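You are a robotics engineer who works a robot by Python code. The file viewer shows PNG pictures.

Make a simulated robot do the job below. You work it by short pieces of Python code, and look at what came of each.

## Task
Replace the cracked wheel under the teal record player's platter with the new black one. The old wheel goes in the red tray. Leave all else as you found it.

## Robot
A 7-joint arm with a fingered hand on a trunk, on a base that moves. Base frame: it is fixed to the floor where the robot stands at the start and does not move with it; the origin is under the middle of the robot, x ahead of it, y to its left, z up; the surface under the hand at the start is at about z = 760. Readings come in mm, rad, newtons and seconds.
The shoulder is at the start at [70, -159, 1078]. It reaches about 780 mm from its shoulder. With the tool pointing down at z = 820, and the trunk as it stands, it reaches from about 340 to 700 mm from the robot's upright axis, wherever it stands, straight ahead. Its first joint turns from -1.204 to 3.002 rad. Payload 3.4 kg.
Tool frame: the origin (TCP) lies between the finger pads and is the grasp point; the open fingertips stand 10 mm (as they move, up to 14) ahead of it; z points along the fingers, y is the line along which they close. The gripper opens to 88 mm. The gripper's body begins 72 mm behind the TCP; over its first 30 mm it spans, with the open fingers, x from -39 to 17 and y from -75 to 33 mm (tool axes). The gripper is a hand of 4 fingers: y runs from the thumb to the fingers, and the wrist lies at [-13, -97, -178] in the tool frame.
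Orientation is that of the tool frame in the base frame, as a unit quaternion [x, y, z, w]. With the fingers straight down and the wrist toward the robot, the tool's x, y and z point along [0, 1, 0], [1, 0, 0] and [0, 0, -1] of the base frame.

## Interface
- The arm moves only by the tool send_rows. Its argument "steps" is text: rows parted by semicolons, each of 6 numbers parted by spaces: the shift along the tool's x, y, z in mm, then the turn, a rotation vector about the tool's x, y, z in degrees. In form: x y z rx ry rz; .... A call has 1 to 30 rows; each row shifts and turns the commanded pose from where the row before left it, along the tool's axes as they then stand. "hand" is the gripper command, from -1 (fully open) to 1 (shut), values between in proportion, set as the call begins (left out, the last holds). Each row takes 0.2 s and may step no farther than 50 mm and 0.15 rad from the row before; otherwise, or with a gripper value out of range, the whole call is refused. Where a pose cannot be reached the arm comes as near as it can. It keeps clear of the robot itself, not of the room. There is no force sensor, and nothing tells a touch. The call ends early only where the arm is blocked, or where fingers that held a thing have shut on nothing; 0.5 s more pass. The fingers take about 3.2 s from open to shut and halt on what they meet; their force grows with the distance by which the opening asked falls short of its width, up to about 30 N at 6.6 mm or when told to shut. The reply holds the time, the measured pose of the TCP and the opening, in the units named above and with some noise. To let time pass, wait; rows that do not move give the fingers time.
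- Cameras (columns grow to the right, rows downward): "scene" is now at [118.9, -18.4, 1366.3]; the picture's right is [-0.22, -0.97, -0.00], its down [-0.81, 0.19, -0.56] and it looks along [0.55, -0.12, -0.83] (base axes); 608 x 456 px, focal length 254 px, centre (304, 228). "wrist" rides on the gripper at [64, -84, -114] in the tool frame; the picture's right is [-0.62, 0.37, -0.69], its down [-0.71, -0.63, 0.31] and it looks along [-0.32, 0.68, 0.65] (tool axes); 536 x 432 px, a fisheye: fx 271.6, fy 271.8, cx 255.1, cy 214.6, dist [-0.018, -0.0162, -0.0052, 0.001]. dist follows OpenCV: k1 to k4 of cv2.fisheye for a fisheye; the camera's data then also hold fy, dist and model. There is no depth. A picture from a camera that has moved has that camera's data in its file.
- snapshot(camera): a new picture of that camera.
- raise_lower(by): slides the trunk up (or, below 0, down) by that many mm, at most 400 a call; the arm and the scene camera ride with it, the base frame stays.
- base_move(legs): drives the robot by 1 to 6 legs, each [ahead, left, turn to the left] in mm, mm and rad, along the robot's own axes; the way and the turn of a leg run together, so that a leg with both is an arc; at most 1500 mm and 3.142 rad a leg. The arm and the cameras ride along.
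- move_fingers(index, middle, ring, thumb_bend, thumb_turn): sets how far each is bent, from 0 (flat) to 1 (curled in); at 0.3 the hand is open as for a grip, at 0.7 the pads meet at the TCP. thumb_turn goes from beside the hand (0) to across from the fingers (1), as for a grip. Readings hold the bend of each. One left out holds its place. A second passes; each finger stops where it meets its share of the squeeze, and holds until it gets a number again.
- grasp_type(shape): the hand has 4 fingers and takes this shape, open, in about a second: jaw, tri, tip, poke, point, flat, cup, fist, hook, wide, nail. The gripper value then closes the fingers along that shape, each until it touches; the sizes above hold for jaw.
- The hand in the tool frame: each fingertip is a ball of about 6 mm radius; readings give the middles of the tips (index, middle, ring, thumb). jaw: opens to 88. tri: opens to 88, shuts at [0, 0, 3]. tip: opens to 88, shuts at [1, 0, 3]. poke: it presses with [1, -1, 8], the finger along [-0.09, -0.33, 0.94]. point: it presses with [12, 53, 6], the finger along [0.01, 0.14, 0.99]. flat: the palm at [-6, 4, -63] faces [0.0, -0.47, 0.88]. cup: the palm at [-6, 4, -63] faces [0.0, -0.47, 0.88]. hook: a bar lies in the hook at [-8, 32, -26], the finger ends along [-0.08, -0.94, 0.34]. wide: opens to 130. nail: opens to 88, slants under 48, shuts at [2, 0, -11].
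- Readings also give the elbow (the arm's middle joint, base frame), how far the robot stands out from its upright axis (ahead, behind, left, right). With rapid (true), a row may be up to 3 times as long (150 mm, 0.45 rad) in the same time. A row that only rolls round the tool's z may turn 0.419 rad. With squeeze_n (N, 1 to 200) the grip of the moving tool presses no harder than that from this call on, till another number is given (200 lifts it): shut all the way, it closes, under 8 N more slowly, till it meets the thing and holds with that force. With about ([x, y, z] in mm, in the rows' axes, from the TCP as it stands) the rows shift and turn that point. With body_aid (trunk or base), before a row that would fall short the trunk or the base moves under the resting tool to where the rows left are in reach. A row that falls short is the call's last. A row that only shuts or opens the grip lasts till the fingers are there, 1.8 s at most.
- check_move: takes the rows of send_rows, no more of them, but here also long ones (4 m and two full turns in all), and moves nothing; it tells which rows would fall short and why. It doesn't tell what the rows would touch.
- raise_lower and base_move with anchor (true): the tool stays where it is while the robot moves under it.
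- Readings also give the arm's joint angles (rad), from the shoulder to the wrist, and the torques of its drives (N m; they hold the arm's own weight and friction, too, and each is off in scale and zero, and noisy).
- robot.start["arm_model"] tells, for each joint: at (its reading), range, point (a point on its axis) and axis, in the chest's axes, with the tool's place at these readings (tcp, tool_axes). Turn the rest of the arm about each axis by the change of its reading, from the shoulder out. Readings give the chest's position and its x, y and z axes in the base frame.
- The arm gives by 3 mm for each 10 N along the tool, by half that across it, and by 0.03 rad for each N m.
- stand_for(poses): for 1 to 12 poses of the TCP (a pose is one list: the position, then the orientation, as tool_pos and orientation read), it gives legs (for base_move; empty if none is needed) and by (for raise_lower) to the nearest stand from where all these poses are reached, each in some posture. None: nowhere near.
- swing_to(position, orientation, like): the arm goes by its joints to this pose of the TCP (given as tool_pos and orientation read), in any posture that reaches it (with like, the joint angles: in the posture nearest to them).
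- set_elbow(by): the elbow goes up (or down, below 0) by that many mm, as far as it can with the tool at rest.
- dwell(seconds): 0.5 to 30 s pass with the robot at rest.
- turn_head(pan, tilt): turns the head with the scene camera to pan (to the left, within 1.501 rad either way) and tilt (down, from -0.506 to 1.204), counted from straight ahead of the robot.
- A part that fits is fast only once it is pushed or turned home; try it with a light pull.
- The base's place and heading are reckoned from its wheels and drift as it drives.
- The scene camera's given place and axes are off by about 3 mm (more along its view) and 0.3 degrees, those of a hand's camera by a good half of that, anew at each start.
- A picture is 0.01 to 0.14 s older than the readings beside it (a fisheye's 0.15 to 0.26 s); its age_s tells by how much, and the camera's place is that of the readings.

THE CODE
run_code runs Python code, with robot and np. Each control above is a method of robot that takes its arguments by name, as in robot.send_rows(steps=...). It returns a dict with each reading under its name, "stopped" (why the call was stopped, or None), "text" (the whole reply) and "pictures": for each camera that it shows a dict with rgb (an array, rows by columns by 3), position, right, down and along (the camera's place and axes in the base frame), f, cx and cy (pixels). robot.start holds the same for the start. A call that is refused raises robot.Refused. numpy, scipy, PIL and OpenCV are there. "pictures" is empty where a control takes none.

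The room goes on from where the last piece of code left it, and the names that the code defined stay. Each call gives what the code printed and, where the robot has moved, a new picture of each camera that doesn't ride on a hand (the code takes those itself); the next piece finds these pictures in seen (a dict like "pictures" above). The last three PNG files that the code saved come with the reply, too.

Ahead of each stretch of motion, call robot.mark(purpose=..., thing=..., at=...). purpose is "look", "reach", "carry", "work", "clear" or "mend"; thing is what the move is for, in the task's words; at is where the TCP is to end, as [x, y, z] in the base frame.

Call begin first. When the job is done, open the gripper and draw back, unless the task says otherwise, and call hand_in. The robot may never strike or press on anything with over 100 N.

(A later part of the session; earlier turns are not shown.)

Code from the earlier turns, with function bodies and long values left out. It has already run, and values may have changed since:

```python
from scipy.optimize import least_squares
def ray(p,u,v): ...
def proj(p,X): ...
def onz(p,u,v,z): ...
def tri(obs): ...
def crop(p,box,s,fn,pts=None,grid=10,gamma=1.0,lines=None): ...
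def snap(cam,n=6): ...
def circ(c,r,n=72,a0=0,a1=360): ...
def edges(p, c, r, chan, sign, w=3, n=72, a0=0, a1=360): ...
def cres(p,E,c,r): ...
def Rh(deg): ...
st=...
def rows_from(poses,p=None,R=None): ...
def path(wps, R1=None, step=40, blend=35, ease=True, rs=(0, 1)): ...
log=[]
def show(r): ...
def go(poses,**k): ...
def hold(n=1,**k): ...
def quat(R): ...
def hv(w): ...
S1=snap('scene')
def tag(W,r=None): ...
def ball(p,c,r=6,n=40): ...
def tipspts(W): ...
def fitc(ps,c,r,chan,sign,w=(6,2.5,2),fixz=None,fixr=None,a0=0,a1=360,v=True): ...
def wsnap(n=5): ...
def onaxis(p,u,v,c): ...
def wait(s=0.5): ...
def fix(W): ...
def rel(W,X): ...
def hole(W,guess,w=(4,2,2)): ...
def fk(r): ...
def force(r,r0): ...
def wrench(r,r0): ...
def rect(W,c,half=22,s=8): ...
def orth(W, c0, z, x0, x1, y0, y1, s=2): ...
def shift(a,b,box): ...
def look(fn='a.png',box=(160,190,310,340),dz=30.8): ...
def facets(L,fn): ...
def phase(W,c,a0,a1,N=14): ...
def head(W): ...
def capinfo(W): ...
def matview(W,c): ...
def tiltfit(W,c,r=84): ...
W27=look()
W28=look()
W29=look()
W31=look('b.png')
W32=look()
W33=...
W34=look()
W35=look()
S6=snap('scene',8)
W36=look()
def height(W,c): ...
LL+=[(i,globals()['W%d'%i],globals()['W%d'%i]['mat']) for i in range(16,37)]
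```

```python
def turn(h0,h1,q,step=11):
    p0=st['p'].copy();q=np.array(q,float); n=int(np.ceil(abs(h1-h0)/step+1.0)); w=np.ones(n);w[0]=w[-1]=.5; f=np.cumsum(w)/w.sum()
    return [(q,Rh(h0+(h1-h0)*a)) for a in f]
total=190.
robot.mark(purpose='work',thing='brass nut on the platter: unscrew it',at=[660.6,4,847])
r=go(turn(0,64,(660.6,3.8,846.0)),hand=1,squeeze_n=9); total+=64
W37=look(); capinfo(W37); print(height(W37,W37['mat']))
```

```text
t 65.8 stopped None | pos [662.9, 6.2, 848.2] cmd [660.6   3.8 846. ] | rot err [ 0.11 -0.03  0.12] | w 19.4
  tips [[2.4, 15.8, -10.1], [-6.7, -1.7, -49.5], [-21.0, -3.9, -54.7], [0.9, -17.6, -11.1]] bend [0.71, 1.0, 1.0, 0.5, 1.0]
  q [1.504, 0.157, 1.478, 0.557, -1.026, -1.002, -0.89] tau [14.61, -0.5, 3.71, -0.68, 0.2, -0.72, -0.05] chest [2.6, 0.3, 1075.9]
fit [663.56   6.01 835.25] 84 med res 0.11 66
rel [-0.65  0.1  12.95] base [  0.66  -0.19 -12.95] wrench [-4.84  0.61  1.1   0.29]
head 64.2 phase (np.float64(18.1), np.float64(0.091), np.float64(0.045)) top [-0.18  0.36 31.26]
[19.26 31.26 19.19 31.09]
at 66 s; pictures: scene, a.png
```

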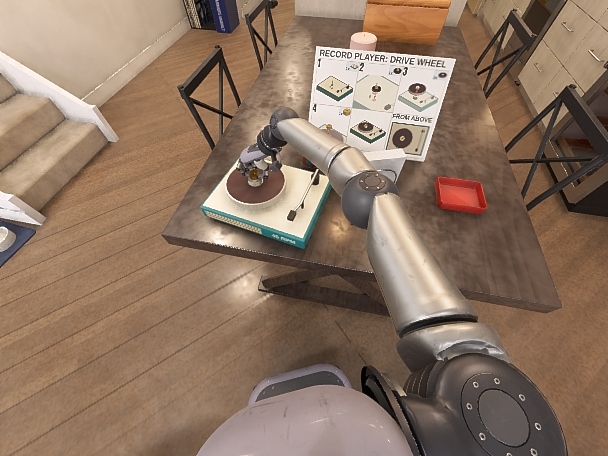

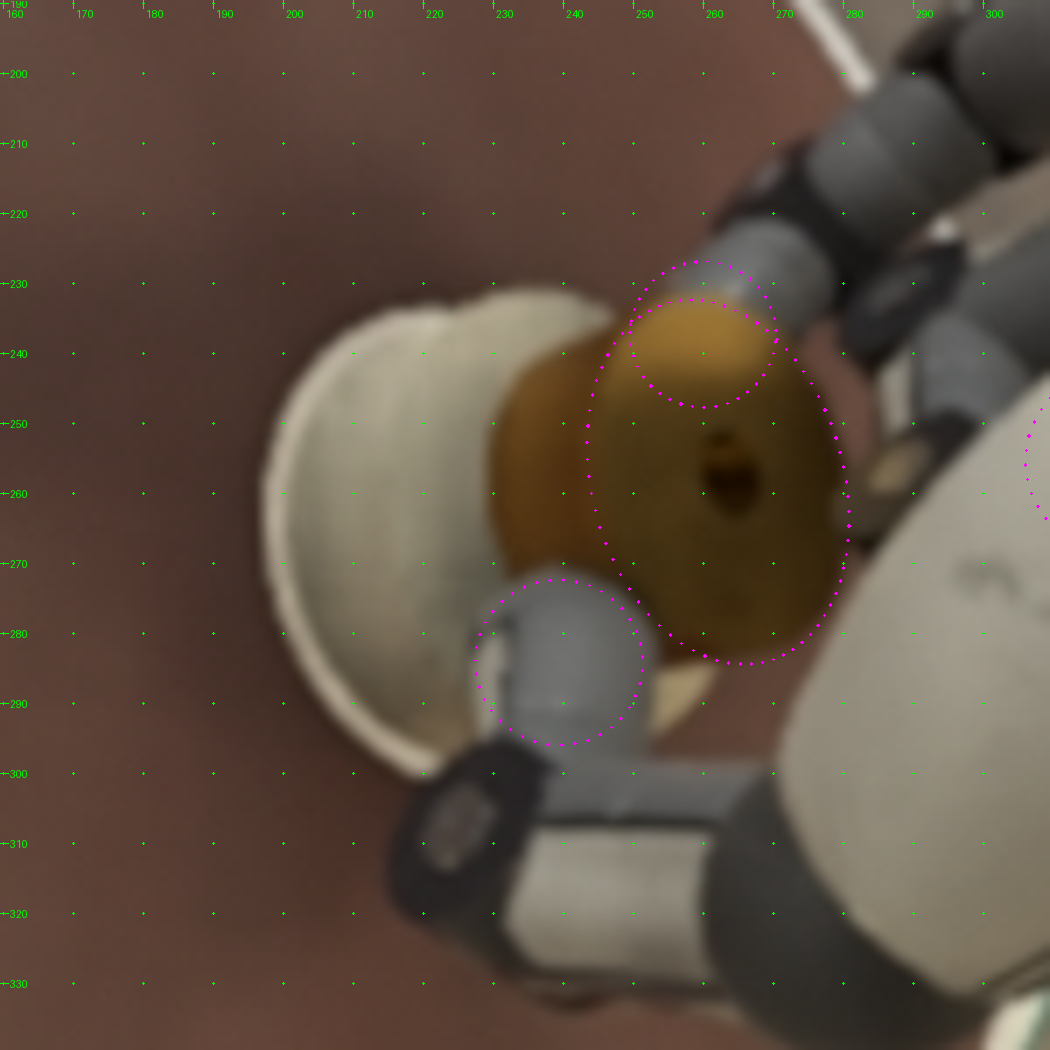

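```python
def stroke_back(h0,h1,q,w=36):
    return go([(st['p'],st['R'])]+turn(h0,h1,q,step=15)+[(np.array(q,float),Rh(h1))],hand=hv(w))
def turn(h0,h1,q,step=11):
    # first row takes the shift (small turn), the others only roll
    q=np.array(q,float); s=np.sign(h1-h0); a0=h0+5*s; a1=h1-5*s; n=max(1,int(np.ceil(abs(a1-a0)/step)))
    return [(q,Rh(a)) for a in [*np.linspace(a0,a1,n+1),h1]]
robot.mark(purpose='work',thing='brass nut on the platter: unscrew it',at=[661,4,847])
r=stroke_back(64,-46,(660.6,3.4,844.8))
W38=look(); capinfo(W38); print(height(W38,W38['mat']))
```

```text
t 69.2 stopped None | pos [661.0, 4.5, 846.4] cmd [660.6   3.4 844.8] | rot err [0.11 0.04 0.05] | w 36.3
  tips [[1.3, 24.2, -10.7], [-6.6, -3.4, -40.3], [-21.5, -6.5, -47.2], [0.5, -25.2, -11.3]] bend [0.62, 0.93, 0.95, 0.41, 1.0]
  q [1.684, -0.169, 0.892, 0.621, -1.59, -1.274, 1.656] tau [13.58, -0.73, 2.22, -2.21, -0.08, -0.33, 0.0] chest [1.6, -0.7, 1076.6]
fit [661.68   5.02 834.23] 84 med res 0.12 68
rel [ 0.83  0.13 12.17] base [  0.68   0.52 -12.17] wrench [-1.   -2.74 -3.34 -0.04]
head -45.9 phase (np.float64(12.6), np.float64(0.121), np.float64(0.047)) top [ 0.1   0.01 31.29]
[19.25 31.29 19.27 31.19]
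at 69 s; pictures: scene, a.png
```

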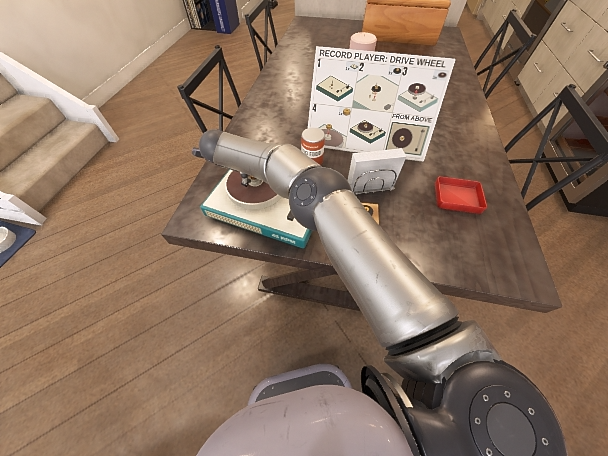

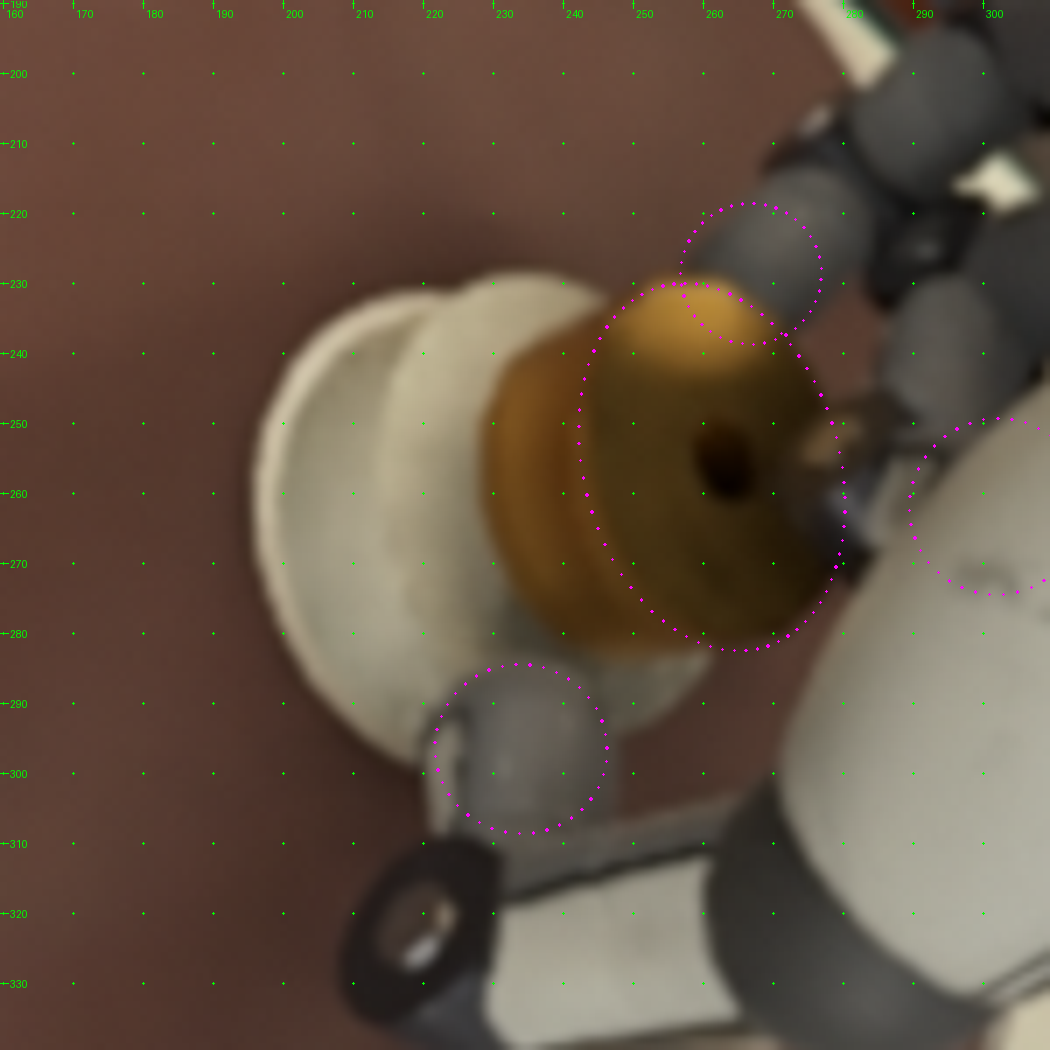

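```python
r=go([(st['p'],st['R'])]*2+turn(-46,65,(661.0,3.6,847.5)),hand=1,squeeze_n=10); total+=111
W39=look(); capinfo(W39); print(height(W39,W39['mat']),total)
```

```text
t 73.4 stopped None | pos [662.9, 4.6, 846.7] cmd [661.    3.6 847.5] | rot err [ 0.09 -0.14 -0.07] | w 20.0
  tips [[2.2, 16.3, -9.8], [-6.7, -2.1, -50.0], [-21.4, -4.3, -54.7], [2.1, -16.7, -10.7]] bend [0.71, 1.0, 1.0, 0.5, 1.0]
  q [1.51, 0.147, 1.463, 0.534, -1.0, -1.011, -0.922] tau [16.33, -1.18, 4.47, -0.35, 0.54, -0.52, -0.01] chest [3.1, -0.7, 1077.8]
fit [662.66   5.05 833.34] 84 med res 0.11 65
rel [ 0.45  0.31 13.35] base [ -0.24   0.45 -13.36] wrench [-4.64  1.73  3.63  0.29]
head 65.1 phase (np.float64(12.0), np.float64(0.091), np.float64(0.056)) top [-0.13  0.24 31.64]
[19.69 31.64 19.52 31.49] 365.0
at 73 s; pictures: scene, a.png
```

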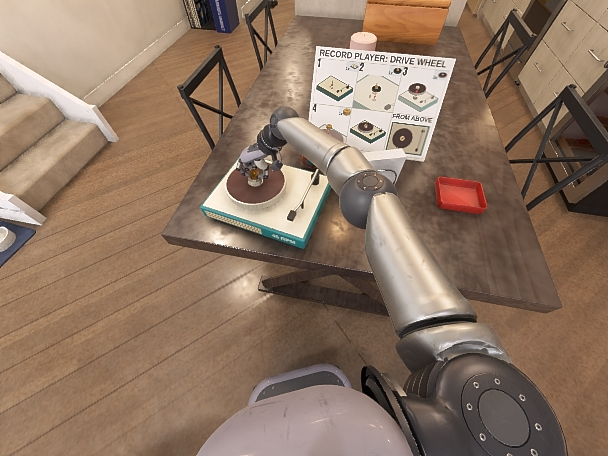

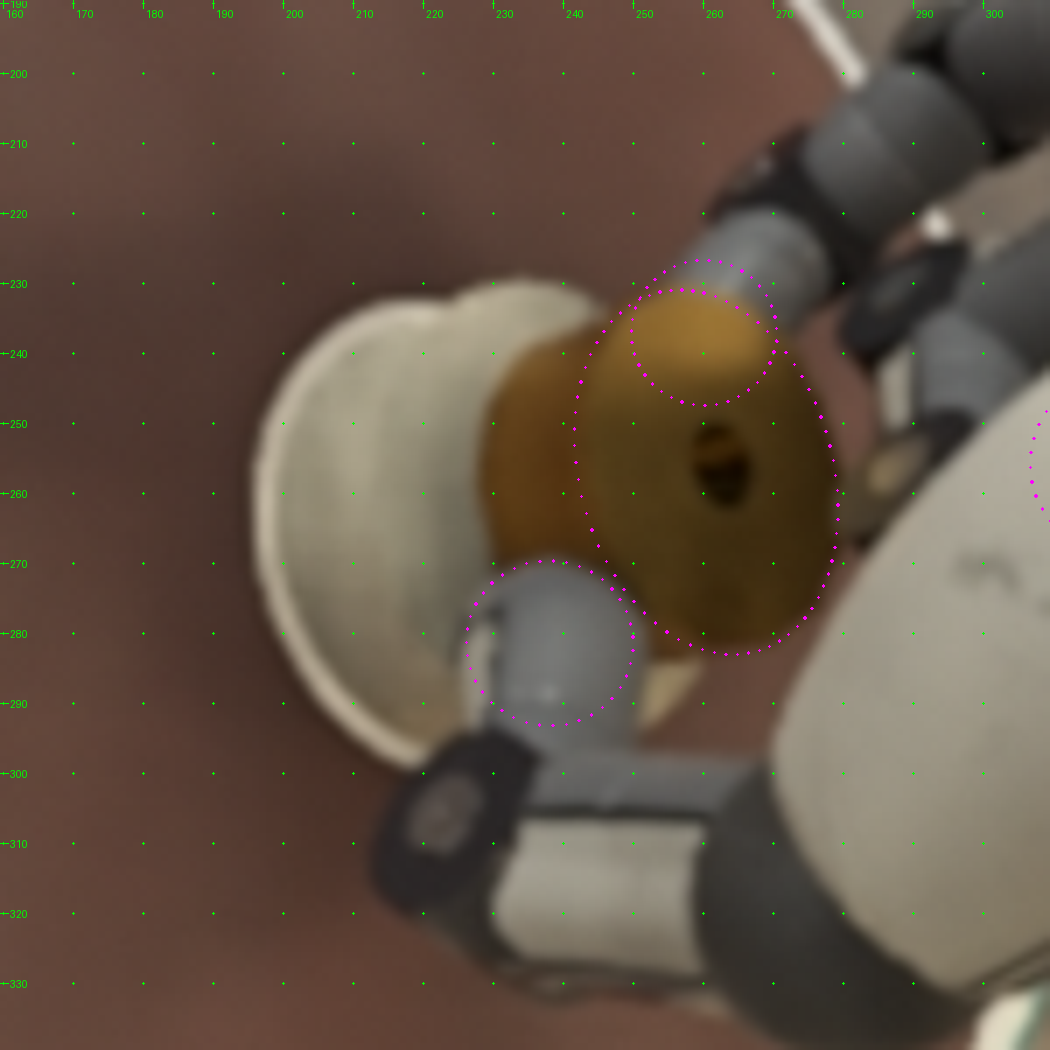

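```python
def nutlook(dz,fn='a.png'):
    W=wsnap(3); c,_=fitc([W],[661.5,4.8,833.8],84,[0,1,0],1,w=(6,2,2),fixr=84,v=False); W['mat']=c; W['dz']=dz
    crop(W,(160,190,310,340),7,fn,pts=proj(W,circ(c+[0,0,dz],14)))
    try: H=height(W,c)
    except Exception as e: H=np.full(4,np.nan)
    print('>> head',round(head(W)),'mat',c,'rel',rel(W,c),'height',H,'total',total); return W,H
import io,contextlib
def quiet(f,*a,**k):
    with contextlib.redirect_stdout(io.StringIO()): r=f(*a,**k)
    print('  t',r['time_s'],r['stopped'],r['tool_pos'],'w',r['width'],r['joint torques']); return r
for k in range(2):
    up=(total-254)/360*1.25
    quiet(stroke_back,head({'tR':st['R']}),-50,(660.5,3.4,844.8+up))
    r=quiet(go,[(st['p'],st['R'])]*2+turn(-50,66,(661.0,3.6,849.0+up)),hand=1,squeeze_n=10); total+=116
    W40,H=nutlook(30.5+total/360*1.2)
    if r['stopped'] or not abs(H[3]-(30.3+total/360*1.2))<0.6 or rel(W40,W40['mat'])[2]>15.3+up: break
```

```text
t 76.9 None [659.4, 4.0, 846.2] w 35.0 [13.81, -0.76, 1.74, -3.41, -0.36, -0.03, -0.04]
  t 81.2 None [664.2, 4.2, 848.2] w 19.1 [17.89, -0.85, 5.06, -0.49, 0.71, -0.19, 0.04]
>> head 66 mat [663.07   4.72 833.77] rel [ 1.33 -0.05 14.42] height [19.99 31.77 19.89 31.78] total 481.0
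  t 84.8 None [660.3, 3.3, 847.0] w 35.5 [13.2, -0.94, 1.64, -3.24, -0.2, -0.2, -0.07]
  t 89.1 None [663.1, 4.6, 849.1] w 19.8 [17.09, -0.81, 4.13, -0.83, 0.49, -0.57, 0.01]
>> head 66 mat [662.29   4.74 833.85] rel [ 0.81 -0.26 15.25] height [20.36 32.34 20.29 32.2 ] total 597.0
at 89 s; pictures: scene, a.png
```

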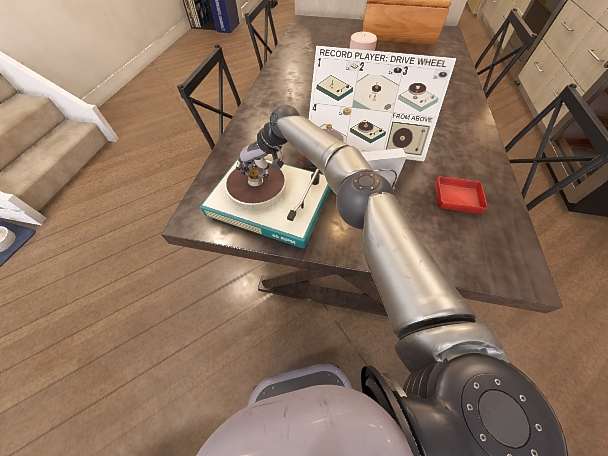

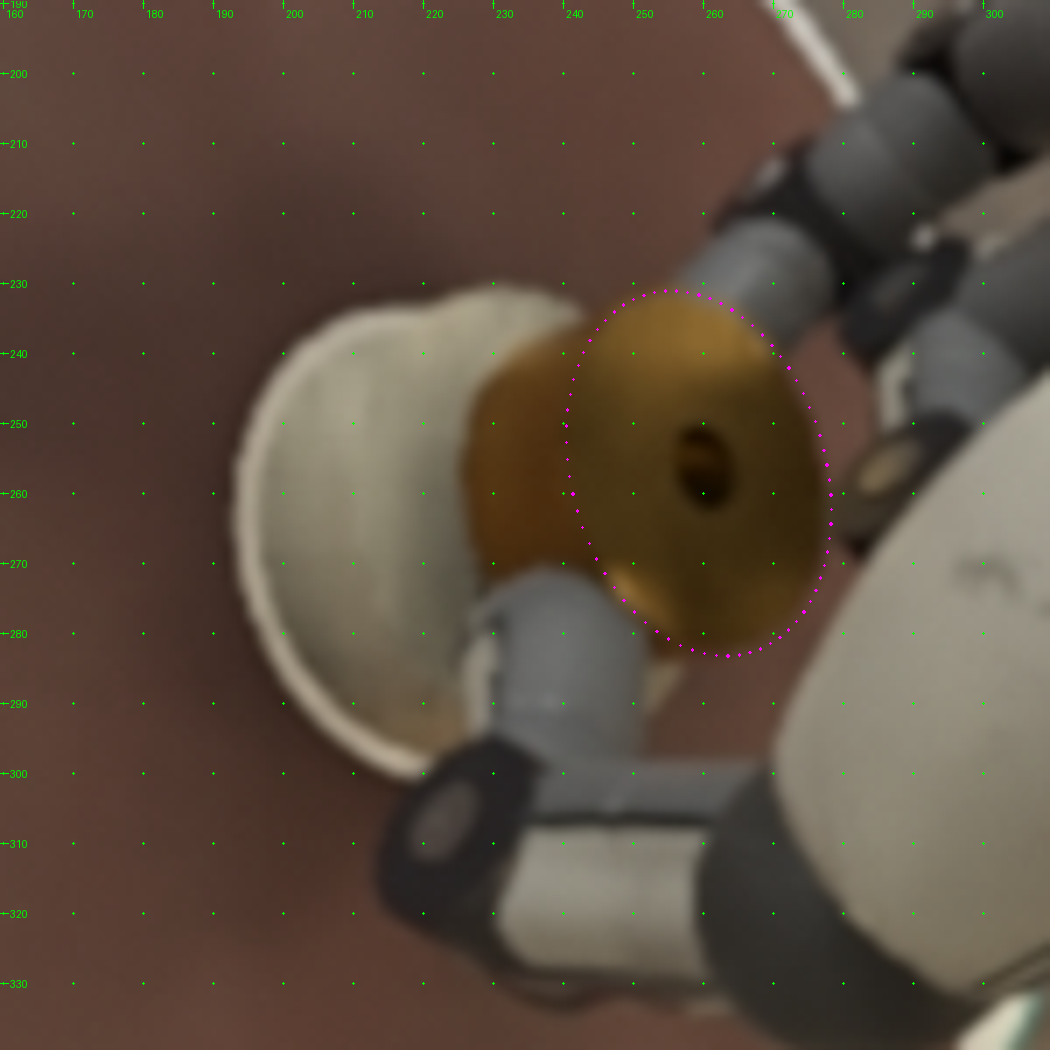

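```python
import re
for dx,dy in ((0,0),(60,20),(100,30),(130,40),(160,50),(100,120),(130,-60)):
    q=np.array([661-dx,4-dy,847.]); out=[]
    for s in (1,-1):
        hs=[30,0]+[s*a for a in range(10,181,10)]
        t=robot.check_move(steps=rows_from([(q,Rh(a)) for a in hs]))['text']
        m=re.search(r'rows? (\d+)',t); out.append((hs[int(m.group(1))-2],t[t.find('('):][:70]) if m else 'all')
    print(dx,dy,out)
```

```text
0 0 [(70, '(row 10: the arm is stretched; short by 1.0 mm and 0.175 rad; no clear'), (-50, '(row 8: the arm is stretched; short by 2.0 mm and 0.087 rad; no clear ')]
60 20 [(110, '(row 14: the arm is stretched; short by 2.0 mm and 0.209 rad; no clear'), (-90, '(row 12: the arm is stretched; short by 2.0 mm and 0.122 rad; no clear')]
100 30 [(140, '(row 17: the arm is stretched; short by 4.0 mm and 0.209 rad; no clear'), (-120, '(row 15: joint 6 at its end (1 is at the shoulder); short by 1.0 mm an')]
130 40 ['all', (-160, '(row 19: joint 2, 6, 7 at its end (1 is at the shoulder); short by 1.0')]
160 50 ['all', 'all']
100 120 [(140, '(row 17: the arm is stretched; short by 3.0 mm and 0.122 rad; no clear'), (-150, '(row 18: joint 6 at its end (1 is at the shoulder); short by 2.0 mm an')]
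130 -60 [(140, '(row 17: the arm is stretched; short by 2.0 mm and 0.087 rad; no clear'), (-100, '(row 13: joint 2, 6 at its end (1 is at the shoulder); short by 1.0 mm')]
at 89 s; pictures: scene
```

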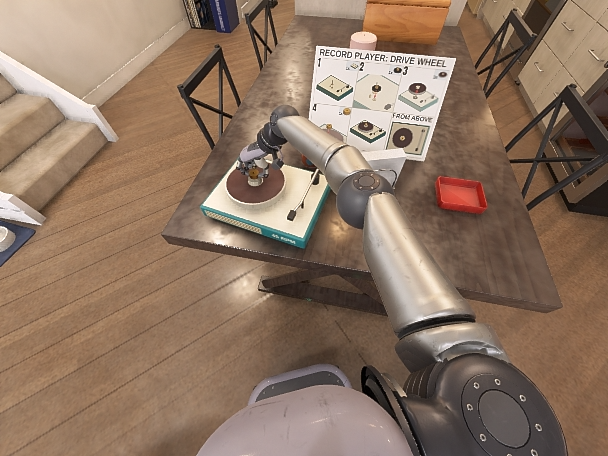

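```python
robot.mark(purpose='reach',thing='brass nut: stand closer for longer turns',at=[662,4.7,850])
r=hold(1,hand=hv(46))
r=robot.base_move(legs=[[100,30,0]],anchor=True); st['r']=r; show(r); print(r['text'])
wait()
W41,H=nutlook(32.3)
```

```text
t 90.5 stopped None | pos [661.2, 4.5, 850.1] cmd [661.     3.6  849.79] | rot err [ 0.11 -0.02  0.23] | w 47.4
  tips [[0.5, 29.6, -9.5], [-6.4, -2.5, -39.9], [-20.8, -5.0, -46.6], [0.2, -29.3, -11.5]] bend [0.56, 0.93, 0.95, 0.38, 1.0]
  q [1.517, 0.127, 1.447, 0.492, -0.958, -1.037, -0.965] tau [14.99, -1.34, 3.59, -0.69, 0.24, 0.17, -0.01] chest [1.0, -0.3, 1076.1]
t 93.2 stopped None | pos [658.7, 3.9, 851.4] cmd [661.     3.6  849.79] | rot err [ 0.09 -0.14  0.23] | w 44.5
  tips [[0.5, 29.6, -9.5], [-6.4, -2.5, -39.9], [-20.8, -5.0, -46.6], [0.2, -29.3, -11.5]] bend [0.56, 0.93, 0.95, 0.38, 1.0]
  q [1.641, 0.639, 1.316, 1.45, -1.182, -0.773, -0.517] tau [12.49, -1.68, 6.71, -0.91, 0.18, 0.23, -0.05] chest [99.6, 27.9, 1076.9]
time_s: 93.2
tool_pos: [658.7, 3.9, 851.4]
orientation: [0.206, 0.979, 0.001, 0.001]
width: 44.5
shape: nail
bend: [0.56, 0.93, 0.95, 0.38, 1.0]
fingertips: [[0.5, 29.6, -9.5], [-6.4, -2.5, -39.9], [-20.8, -5.0, -46.6], [0.2, -29.3, -11.5]]
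joint angles: [1.641, 0.639, 1.316, 1.45, -1.182, -0.773, -0.517]
joint torques: [12.49, -1.68, 6.71, -0.91, 0.18, 0.23, -0.05]
elbow: [410.9, -271.5, 1086.0]
trunk travel left (down, up): [-700.0, 140.0]
robot x, y, heading: [98.7, 30.4, -0.002]
stands out: [606.0, 234.0, 252.0, 377.0]
chest position: [99.6, 27.9, 1076.9]
chest axes: [[1.0, 0.0003, -0.0005], [-0.0003, 1.0, 0.0013], [0.0005, -0.0013, 1.0]]
head pan, tilt: [-0.225, 0.976]
t 93.7 stopped None | pos [658.9, 4.1, 851.0] cmd [661.     3.6  849.79] | rot err [ 0.11 -0.02  0.23] | w 44.5
  tips [[0.5, 29.6, -9.5], [-6.4, -2.5, -39.9], [-20.8, -5.0, -46.6], [0.2, -29.3, -11.5]] bend [0.56, 0.93, 0.95, 0.38, 1.0]
  q [1.639, 0.639, 1.316, 1.449, -1.18, -0.775, -0.517] tau [12.86, -1.39, 6.83, -0.63, 0.08, 0.28, -0.01] chest [99.9, 28.1, 1076.9]
>> head 66 mat [660.37   5.1  833.88] rel [-0.95  1.49 17.12] height [20.33 32.4  20.18 32.22] total 597.0
at 94 s; pictures: scene, a.png
```

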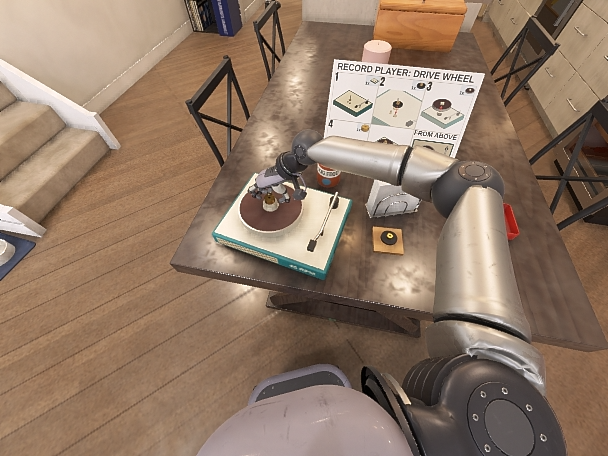

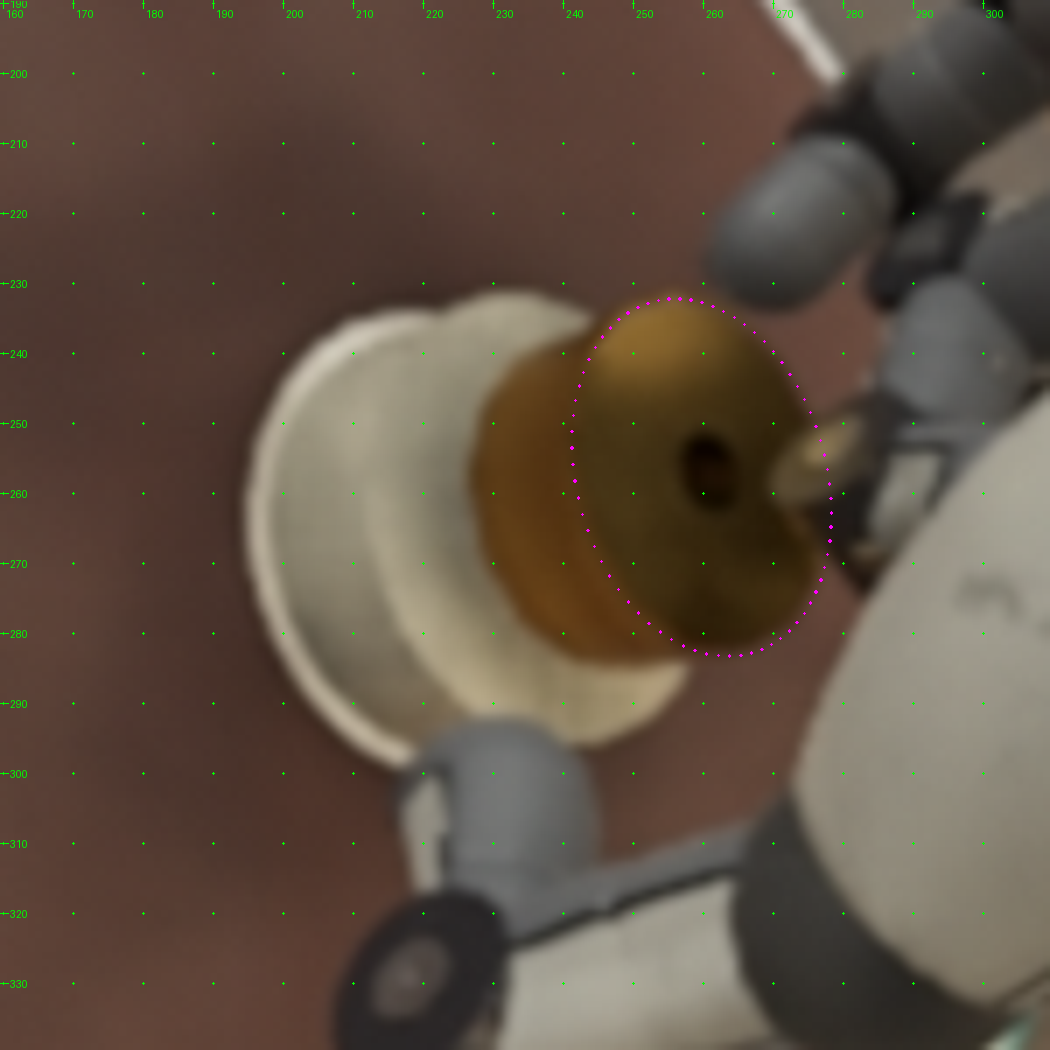

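```python
st['p']=np.array([658.9,4.1,850.5]); st['R']=Rh(66.1)
q=np.array([660.2,4.6,846.9])
print(robot.check_move(steps=rows_from([(q,Rh(a)) for a in [30,0,-30,-60,-80,-95,-60,-30,0,30,60,90,105,118]]))['text'])
robot.mark(purpose='work',thing='brass nut on the platter: unscrew it',at=[660.4,5,848])
r=go(turn(66.1,-92,q,step=15)+[(q,Rh(-92))],hand=hv(37))
W42,H=nutlook(32.3)
```

```text
every row is in reach
fingertips at the last pose, as now bent (base frame): [[648.0, 31.0, 857.0], [669.0, 6.0, 887.0], [683.0, 9.0, 894.0], [675.0, -22.0, 858.0]]
t 96.7 stopped None | pos [661.1, 5.7, 847.9] cmd [660.2   4.6 846.9] | rot err [0.   0.23 0.17] | w 38.9
  tips [[1.6, 25.7, -11.9], [-6.4, -2.5, -39.9], [-20.8, -5.0, -46.6], [0.7, -24.3, -11.8]] bend [0.61, 0.93, 0.95, 0.41, 1.0]
  q [1.689, -0.026, 1.117, 0.923, -1.581, -1.806, 2.48] tau [13.59, -0.82, 3.75, -2.21, -0.33, -0.47, -0.03] chest [100.4, 29.8, 1076.3]
>> head -92 mat [660.03   5.45 834.06] rel [-1.03  0.27 13.84] height [20.17 32.02 20.21 32.32] total 597.0
at 97 s; pictures: scene, a.png
```

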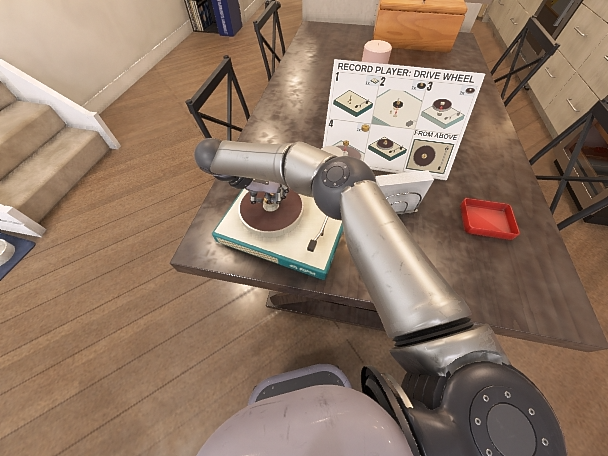

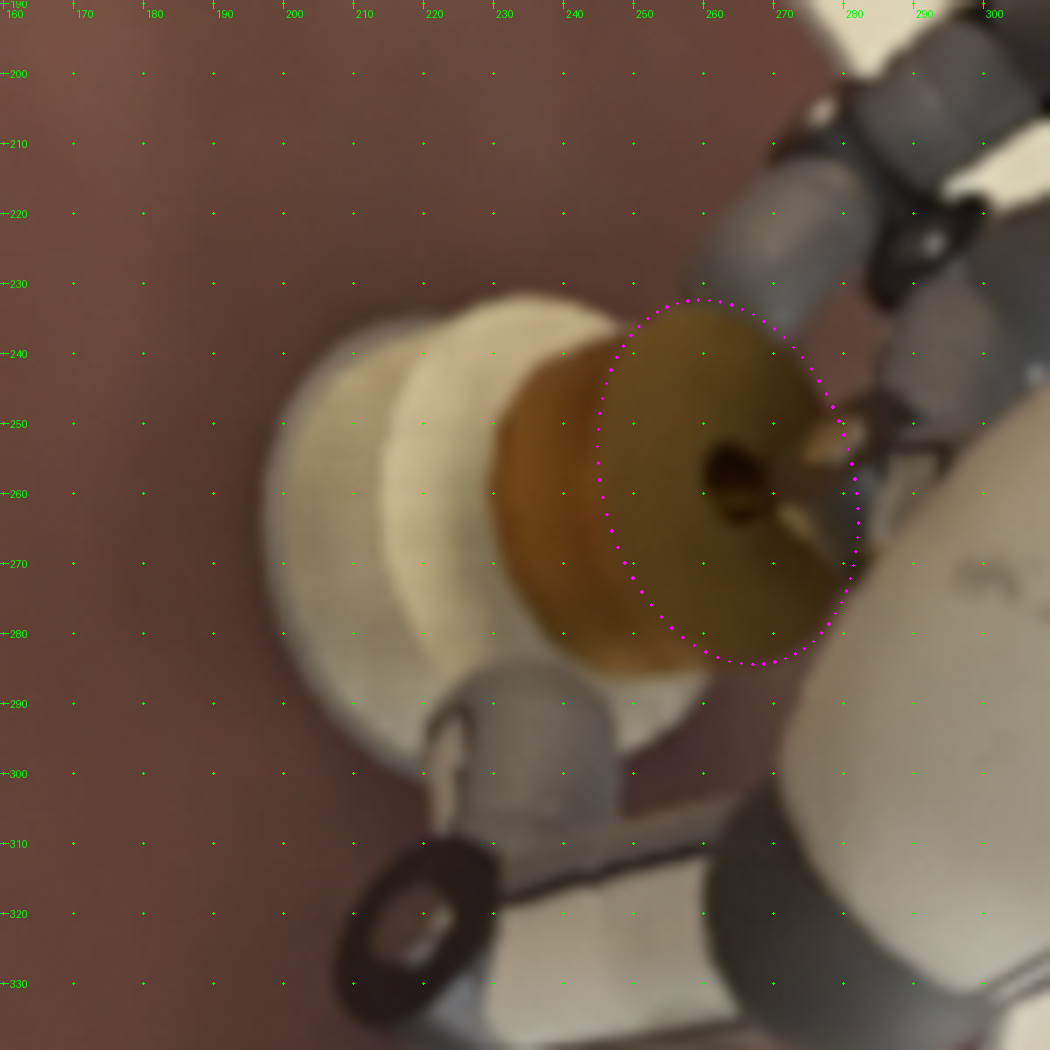

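```python
q0=np.array([658.6,4.4,846.7])
r=quiet(go,[(q0,Rh(-92))]*2+turn(-92,118,(659.9,4.4,850.8),step=12),hand=1,squeeze_n=10); total+=210
W43,H=nutlook(33)
show(r)
```

```text
t 101.4 None [660.3, 4.6, 852.0] w 21.4 [15.74, -0.42, 4.67, -1.44, 0.04, 0.15, -0.12]
>> head 118 mat [661.41   5.42 833.88] rel [-1.3   0.09 18.12] height [21.04 32.77 20.96 32.77] total 807.0
t 101.4 stopped None | pos [660.3, 4.6, 852.0] cmd [659.9   4.4 850.8] | rot err [ 0.39 -0.14  0.24] | w 21.4
  tips [[1.6, 16.9, -9.6], [-6.7, -1.6, -48.4], [-21.4, -4.2, -54.7], [2.1, -18.3, -10.7]] bend [0.71, 1.0, 1.0, 0.5, 1.0]
  q [1.525, 0.293, 1.461, 0.77, -0.86, -1.484, -1.658] tau [15.74, -0.42, 4.67, -1.44, 0.04, 0.15, -0.12] chest [98.5, 29.0, 1077.4]
at 101 s; pictures: scene, a.png
```

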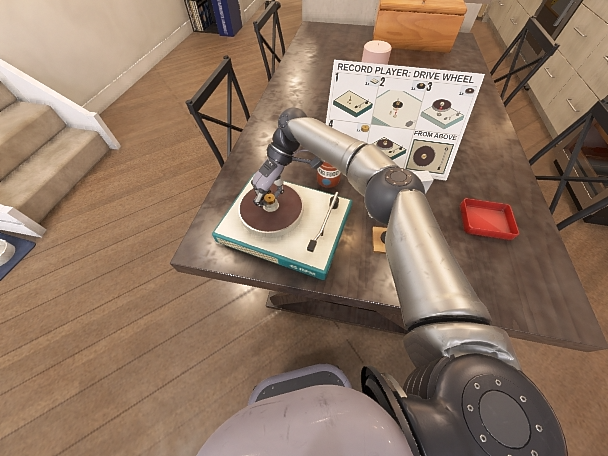

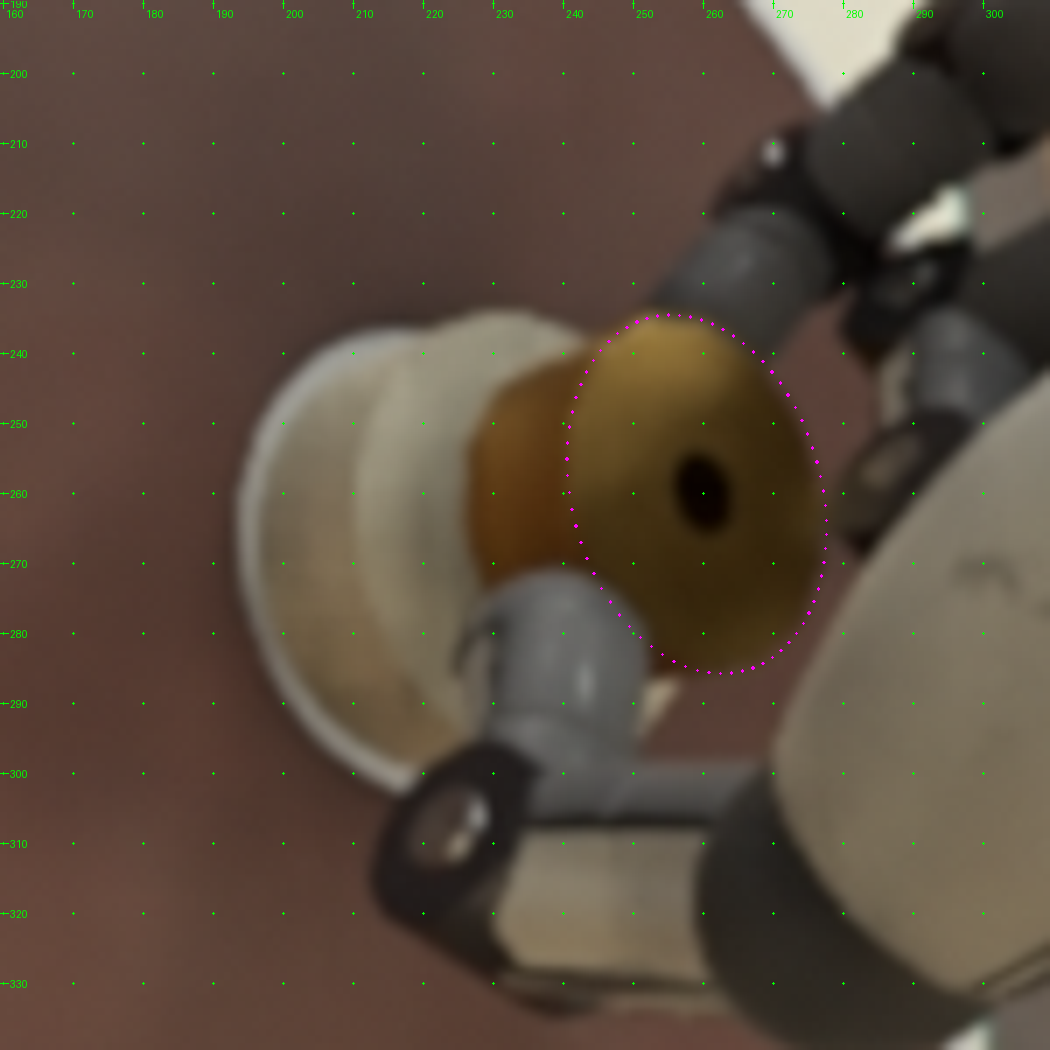

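```python
q=np.array([660.6,4.8,854.6])
r=quiet(go,[(q-[0,0,2],Rh(121)),(q,Rh(124)),(q,Rh(124))]); total+=6
W44,H=nutlook(33)
```

```text
t 102.2 None [660.0, 5.0, 852.3] w 20.8 [18.41, -0.8, 5.52, -1.65, 0.46, 0.24, -0.11]
>> head 124 mat [661.07   5.9  833.64] rel [-1.25  0.1  18.67] height [20.82 32.93 20.79 32.8 ] total 813.0
at 102 s; pictures: scene, a.png
```

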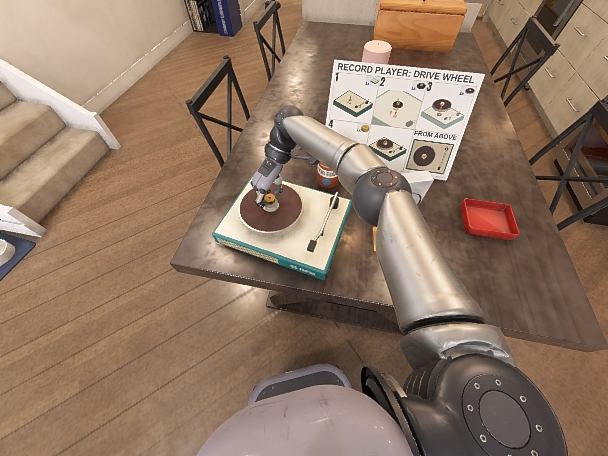

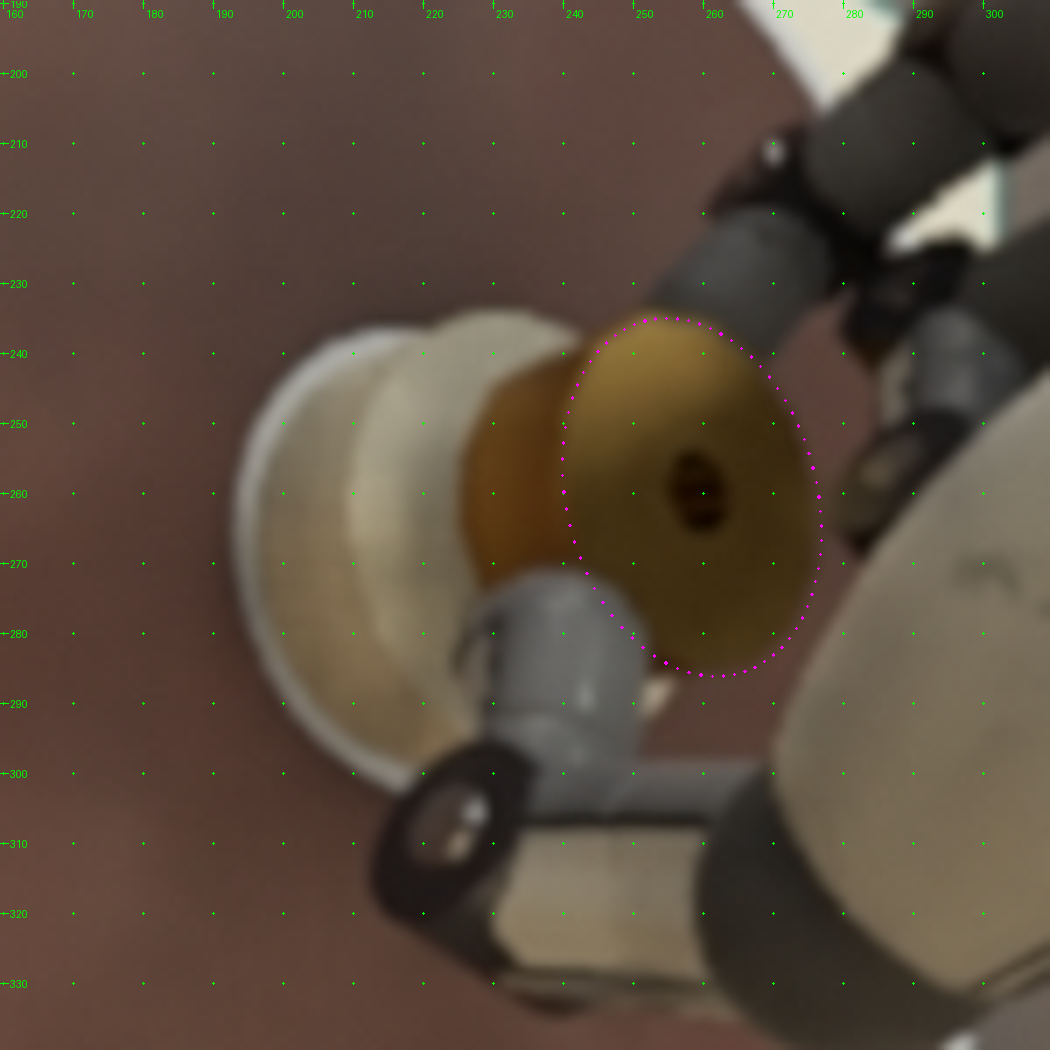

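```python
hn=32.8
for k in range(2):
    up=hn-32.2
    q0=np.array([659.0,4.5,846.7+up])
    quiet(stroke_back,head({'tR':st['R']}),-95,q0,36)
    r=quiet(go,[(q0,Rh(-95))]*3+turn(-95,122,(660.0,4.6,850.7+up),step=12),hand=1,squeeze_n=10); total+=217
    W45,H=nutlook(hn+.7)
    if r['stopped'] or not abs(H[3]-hn-.7)<0.4 or rel(W45,W45['mat'])[2]>16.5+up: break
    hn=H[3]
```

```text
t 107.3 None [660.8, 3.3, 847.8] w 36.0 [14.45, 0.38, 3.74, -2.28, -0.31, -0.3, 0.06]
  t 113.3 None [661.7, 6.8, 851.0] w 18.1 [17.59, 0.8, 4.85, -2.17, 0.15, -0.44, -0.03]
>> head 122 mat [661.18   6.34 833.9 ] rel [ 0.83 -0.15 17.09] height [21.52 33.52 21.45 33.43] total 1030.0
  t 118.1 None [660.1, 4.7, 849.2] w 37.0 [13.92, 0.58, 3.54, -2.38, -0.22, -0.4, 0.02]
  t 124.1 None [661.5, 6.2, 850.4] w 19.4 [16.83, 1.51, 4.79, -1.98, -0.01, -0.42, -0.05]
>> head 122 mat [660.65   5.8  833.15] rel [ 1.09  0.05 17.24] height [22.38 33.95 22.12 33.82] total 1247.0
at 124 s; pictures: scene, a.png
```

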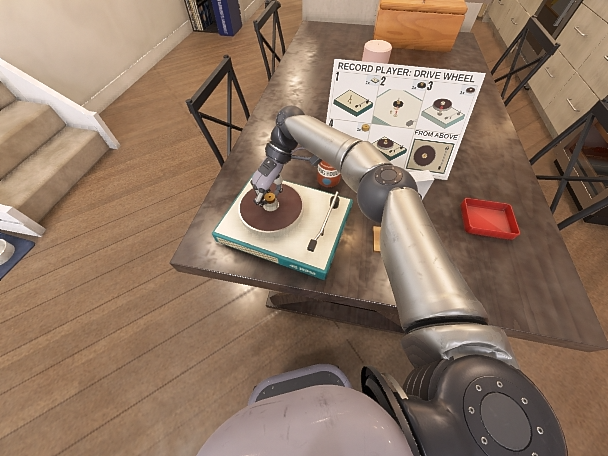

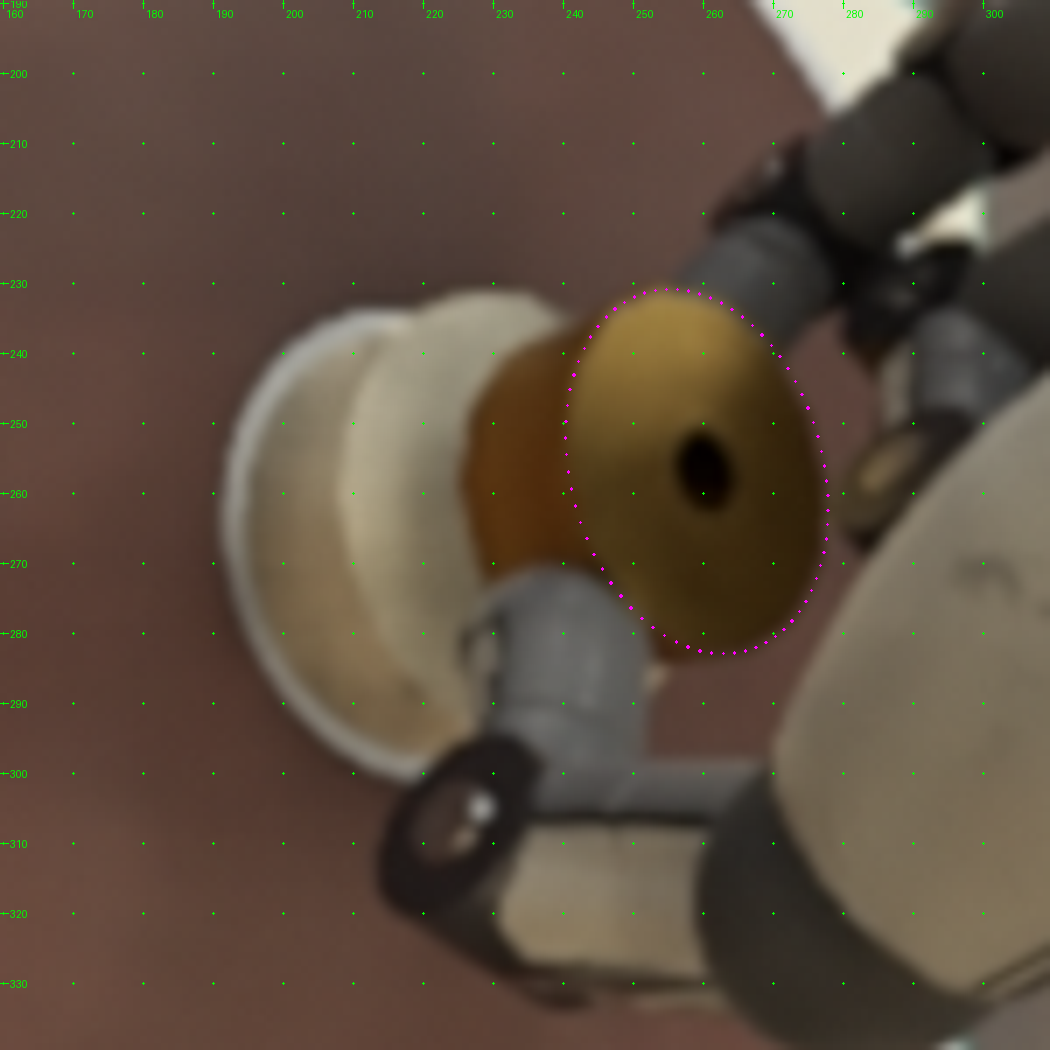

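```python
hn=34.0
for k in range(4):
    up=hn-32.2
    q0=np.array([659.0,4.5,846.7+up])
    quiet(stroke_back,head({'tR':st['R']}),-98,q0,36)
    r=quiet(go,[(q0,Rh(-98))]*3+turn(-98,124,(660.0,4.8,851.7+up),step=12),hand=1,squeeze_n=10); total+=222
    W45,H=nutlook(hn+.6)
    hb=H[2]+12
    if r['stopped'] or not abs(hb-hn-.6)<0.4 or rel(W45,W45['mat'])[2]>17+up: break
    hn=hb
```

```text
t 129.0 None [659.3, 5.2, 849.2] w 37.1 [13.6, -0.11, 2.7, -3.82, -0.21, -0.47, 0.01]
  t 135.2 None [660.7, 5.6, 851.8] w 19.4 [18.32, 1.19, 5.23, -1.71, 0.38, -0.63, 0.09]
>> head 124 mat [661.11   5.39 833.37] rel [-0.13 -0.56 18.42] height [22.41 34.51 22.79 34.65] total 1469.0
  t 140.3 None [659.9, 4.4, 850.8] w 37.7 [13.49, 0.18, 2.11, -3.99, -0.25, -0.44, 0.06]
  t 146.3 None [659.9, 5.5, 854.0] w 20.1 [14.91, -0.64, 3.61, -1.41, 0.12, -0.49, -0.02]
>> head 124 mat [660.24   6.03 833.13] rel [-0.56  0.1  20.87] height [24.81 37.81 24.76 37.73] total 1691.0
at 146 s; pictures: scene, a.png
```

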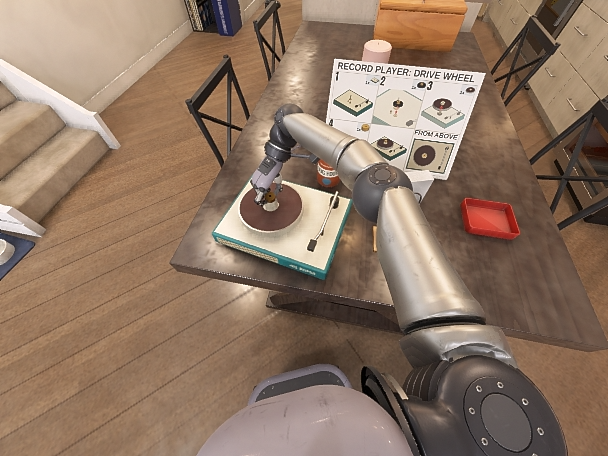

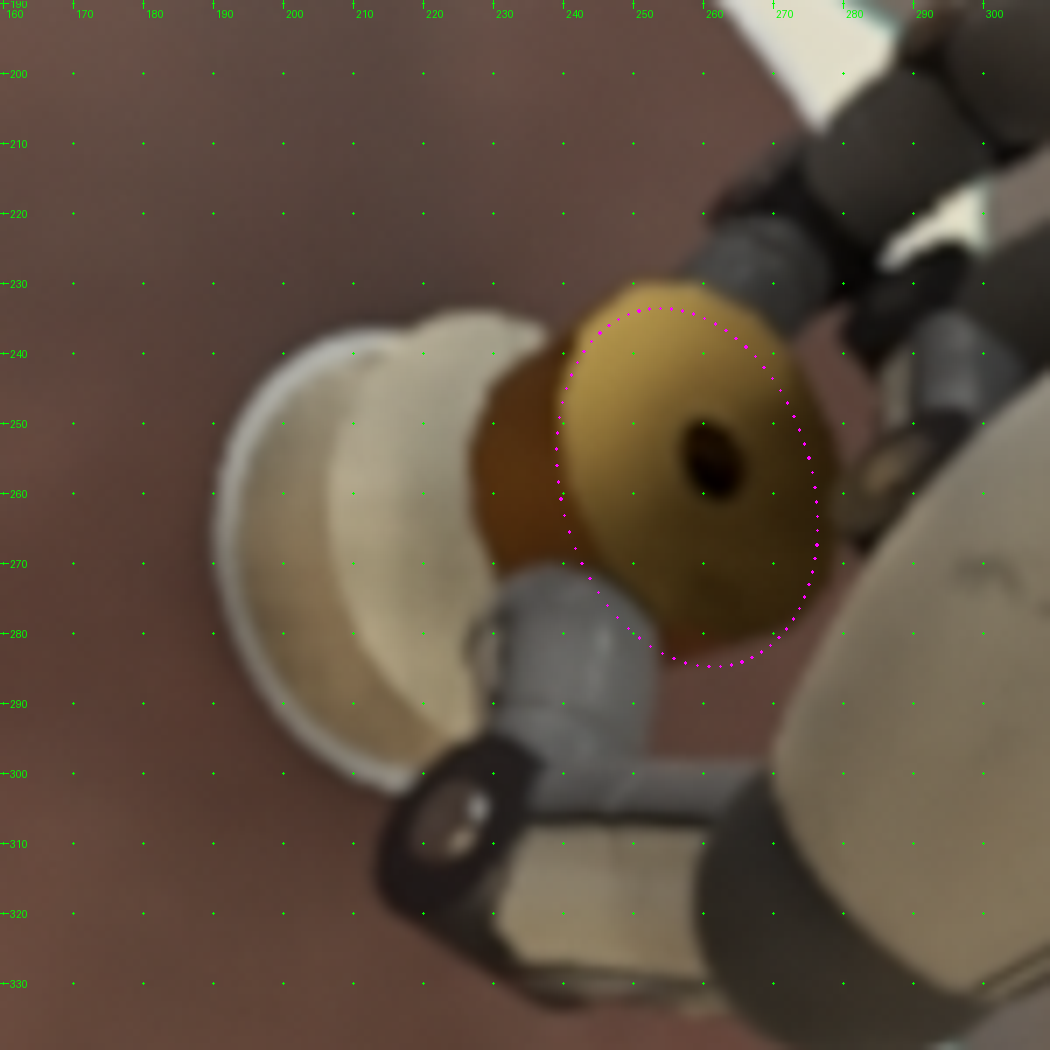

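```python
robot.mark(purpose='carry',thing='brass nut: set it on the table',at=[463,-198,755])
p=st['p']
r=go([(p+[0,0,4],st['R']),(p+[0,0,12],st['R'])],)
W46=wsnap(3); crop(W46,(160,190,310,340),7,'b.png')
r=go(path([p+[-10,-10,38],(480,-180,880),(463,-198,840),(463,-198,790)],Rh(-10),rs=(0,.85))+[((463,-198,790),Rh(-10))])
W47=wsnap(3); crop(W47,(0,0,536,432),2.2,'a.png',grid=0); crop(W47,(160,190,310,340),7,'c.png')
```

```text
t 147.2 stopped None | pos [661.6, 4.1, 866.3] cmd [660.     4.8  866.29] | rot err [ 0.24 -0.4   0.3 ] | w 20.1
  tips [[1.7, 15.9, -9.8], [-5.7, -3.1, -47.1], [-21.4, -4.2, -54.7], [2.2, -17.9, -11.1]] bend [0.71, 0.99, 1.0, 0.5, 1.0]
  q [1.588, 0.227, 1.358, 0.668, -0.759, -1.573, -1.777] tau [15.56, -0.33, 4.35, -0.63, 0.41, -0.21, 0.05] chest [100.7, 29.4, 1075.8]
t 151.7 stopped None | pos [482.8, -181.3, 873.2] cmd [ 463. -198.  790.] | rot err [-0.03 -0.32 16.49] | w 19.7
  tips [[1.7, 15.9, -9.8], [-6.4, -1.7, -47.4], [-21.4, -4.2, -54.7], [2.2, -17.9, -11.1]] bend [0.71, 1.0, 1.0, 0.5, 1.0]
  q [2.129, 1.641, 0.909, 2.51, -2.173, -1.098, 0.901] tau [4.13, -5.62, 5.28, 0.21, -0.39, 0.38, 0.07] chest [98.8, 28.5, 1076.5]
at 152 s; pictures: scene, b.png, a.png, c.png
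```

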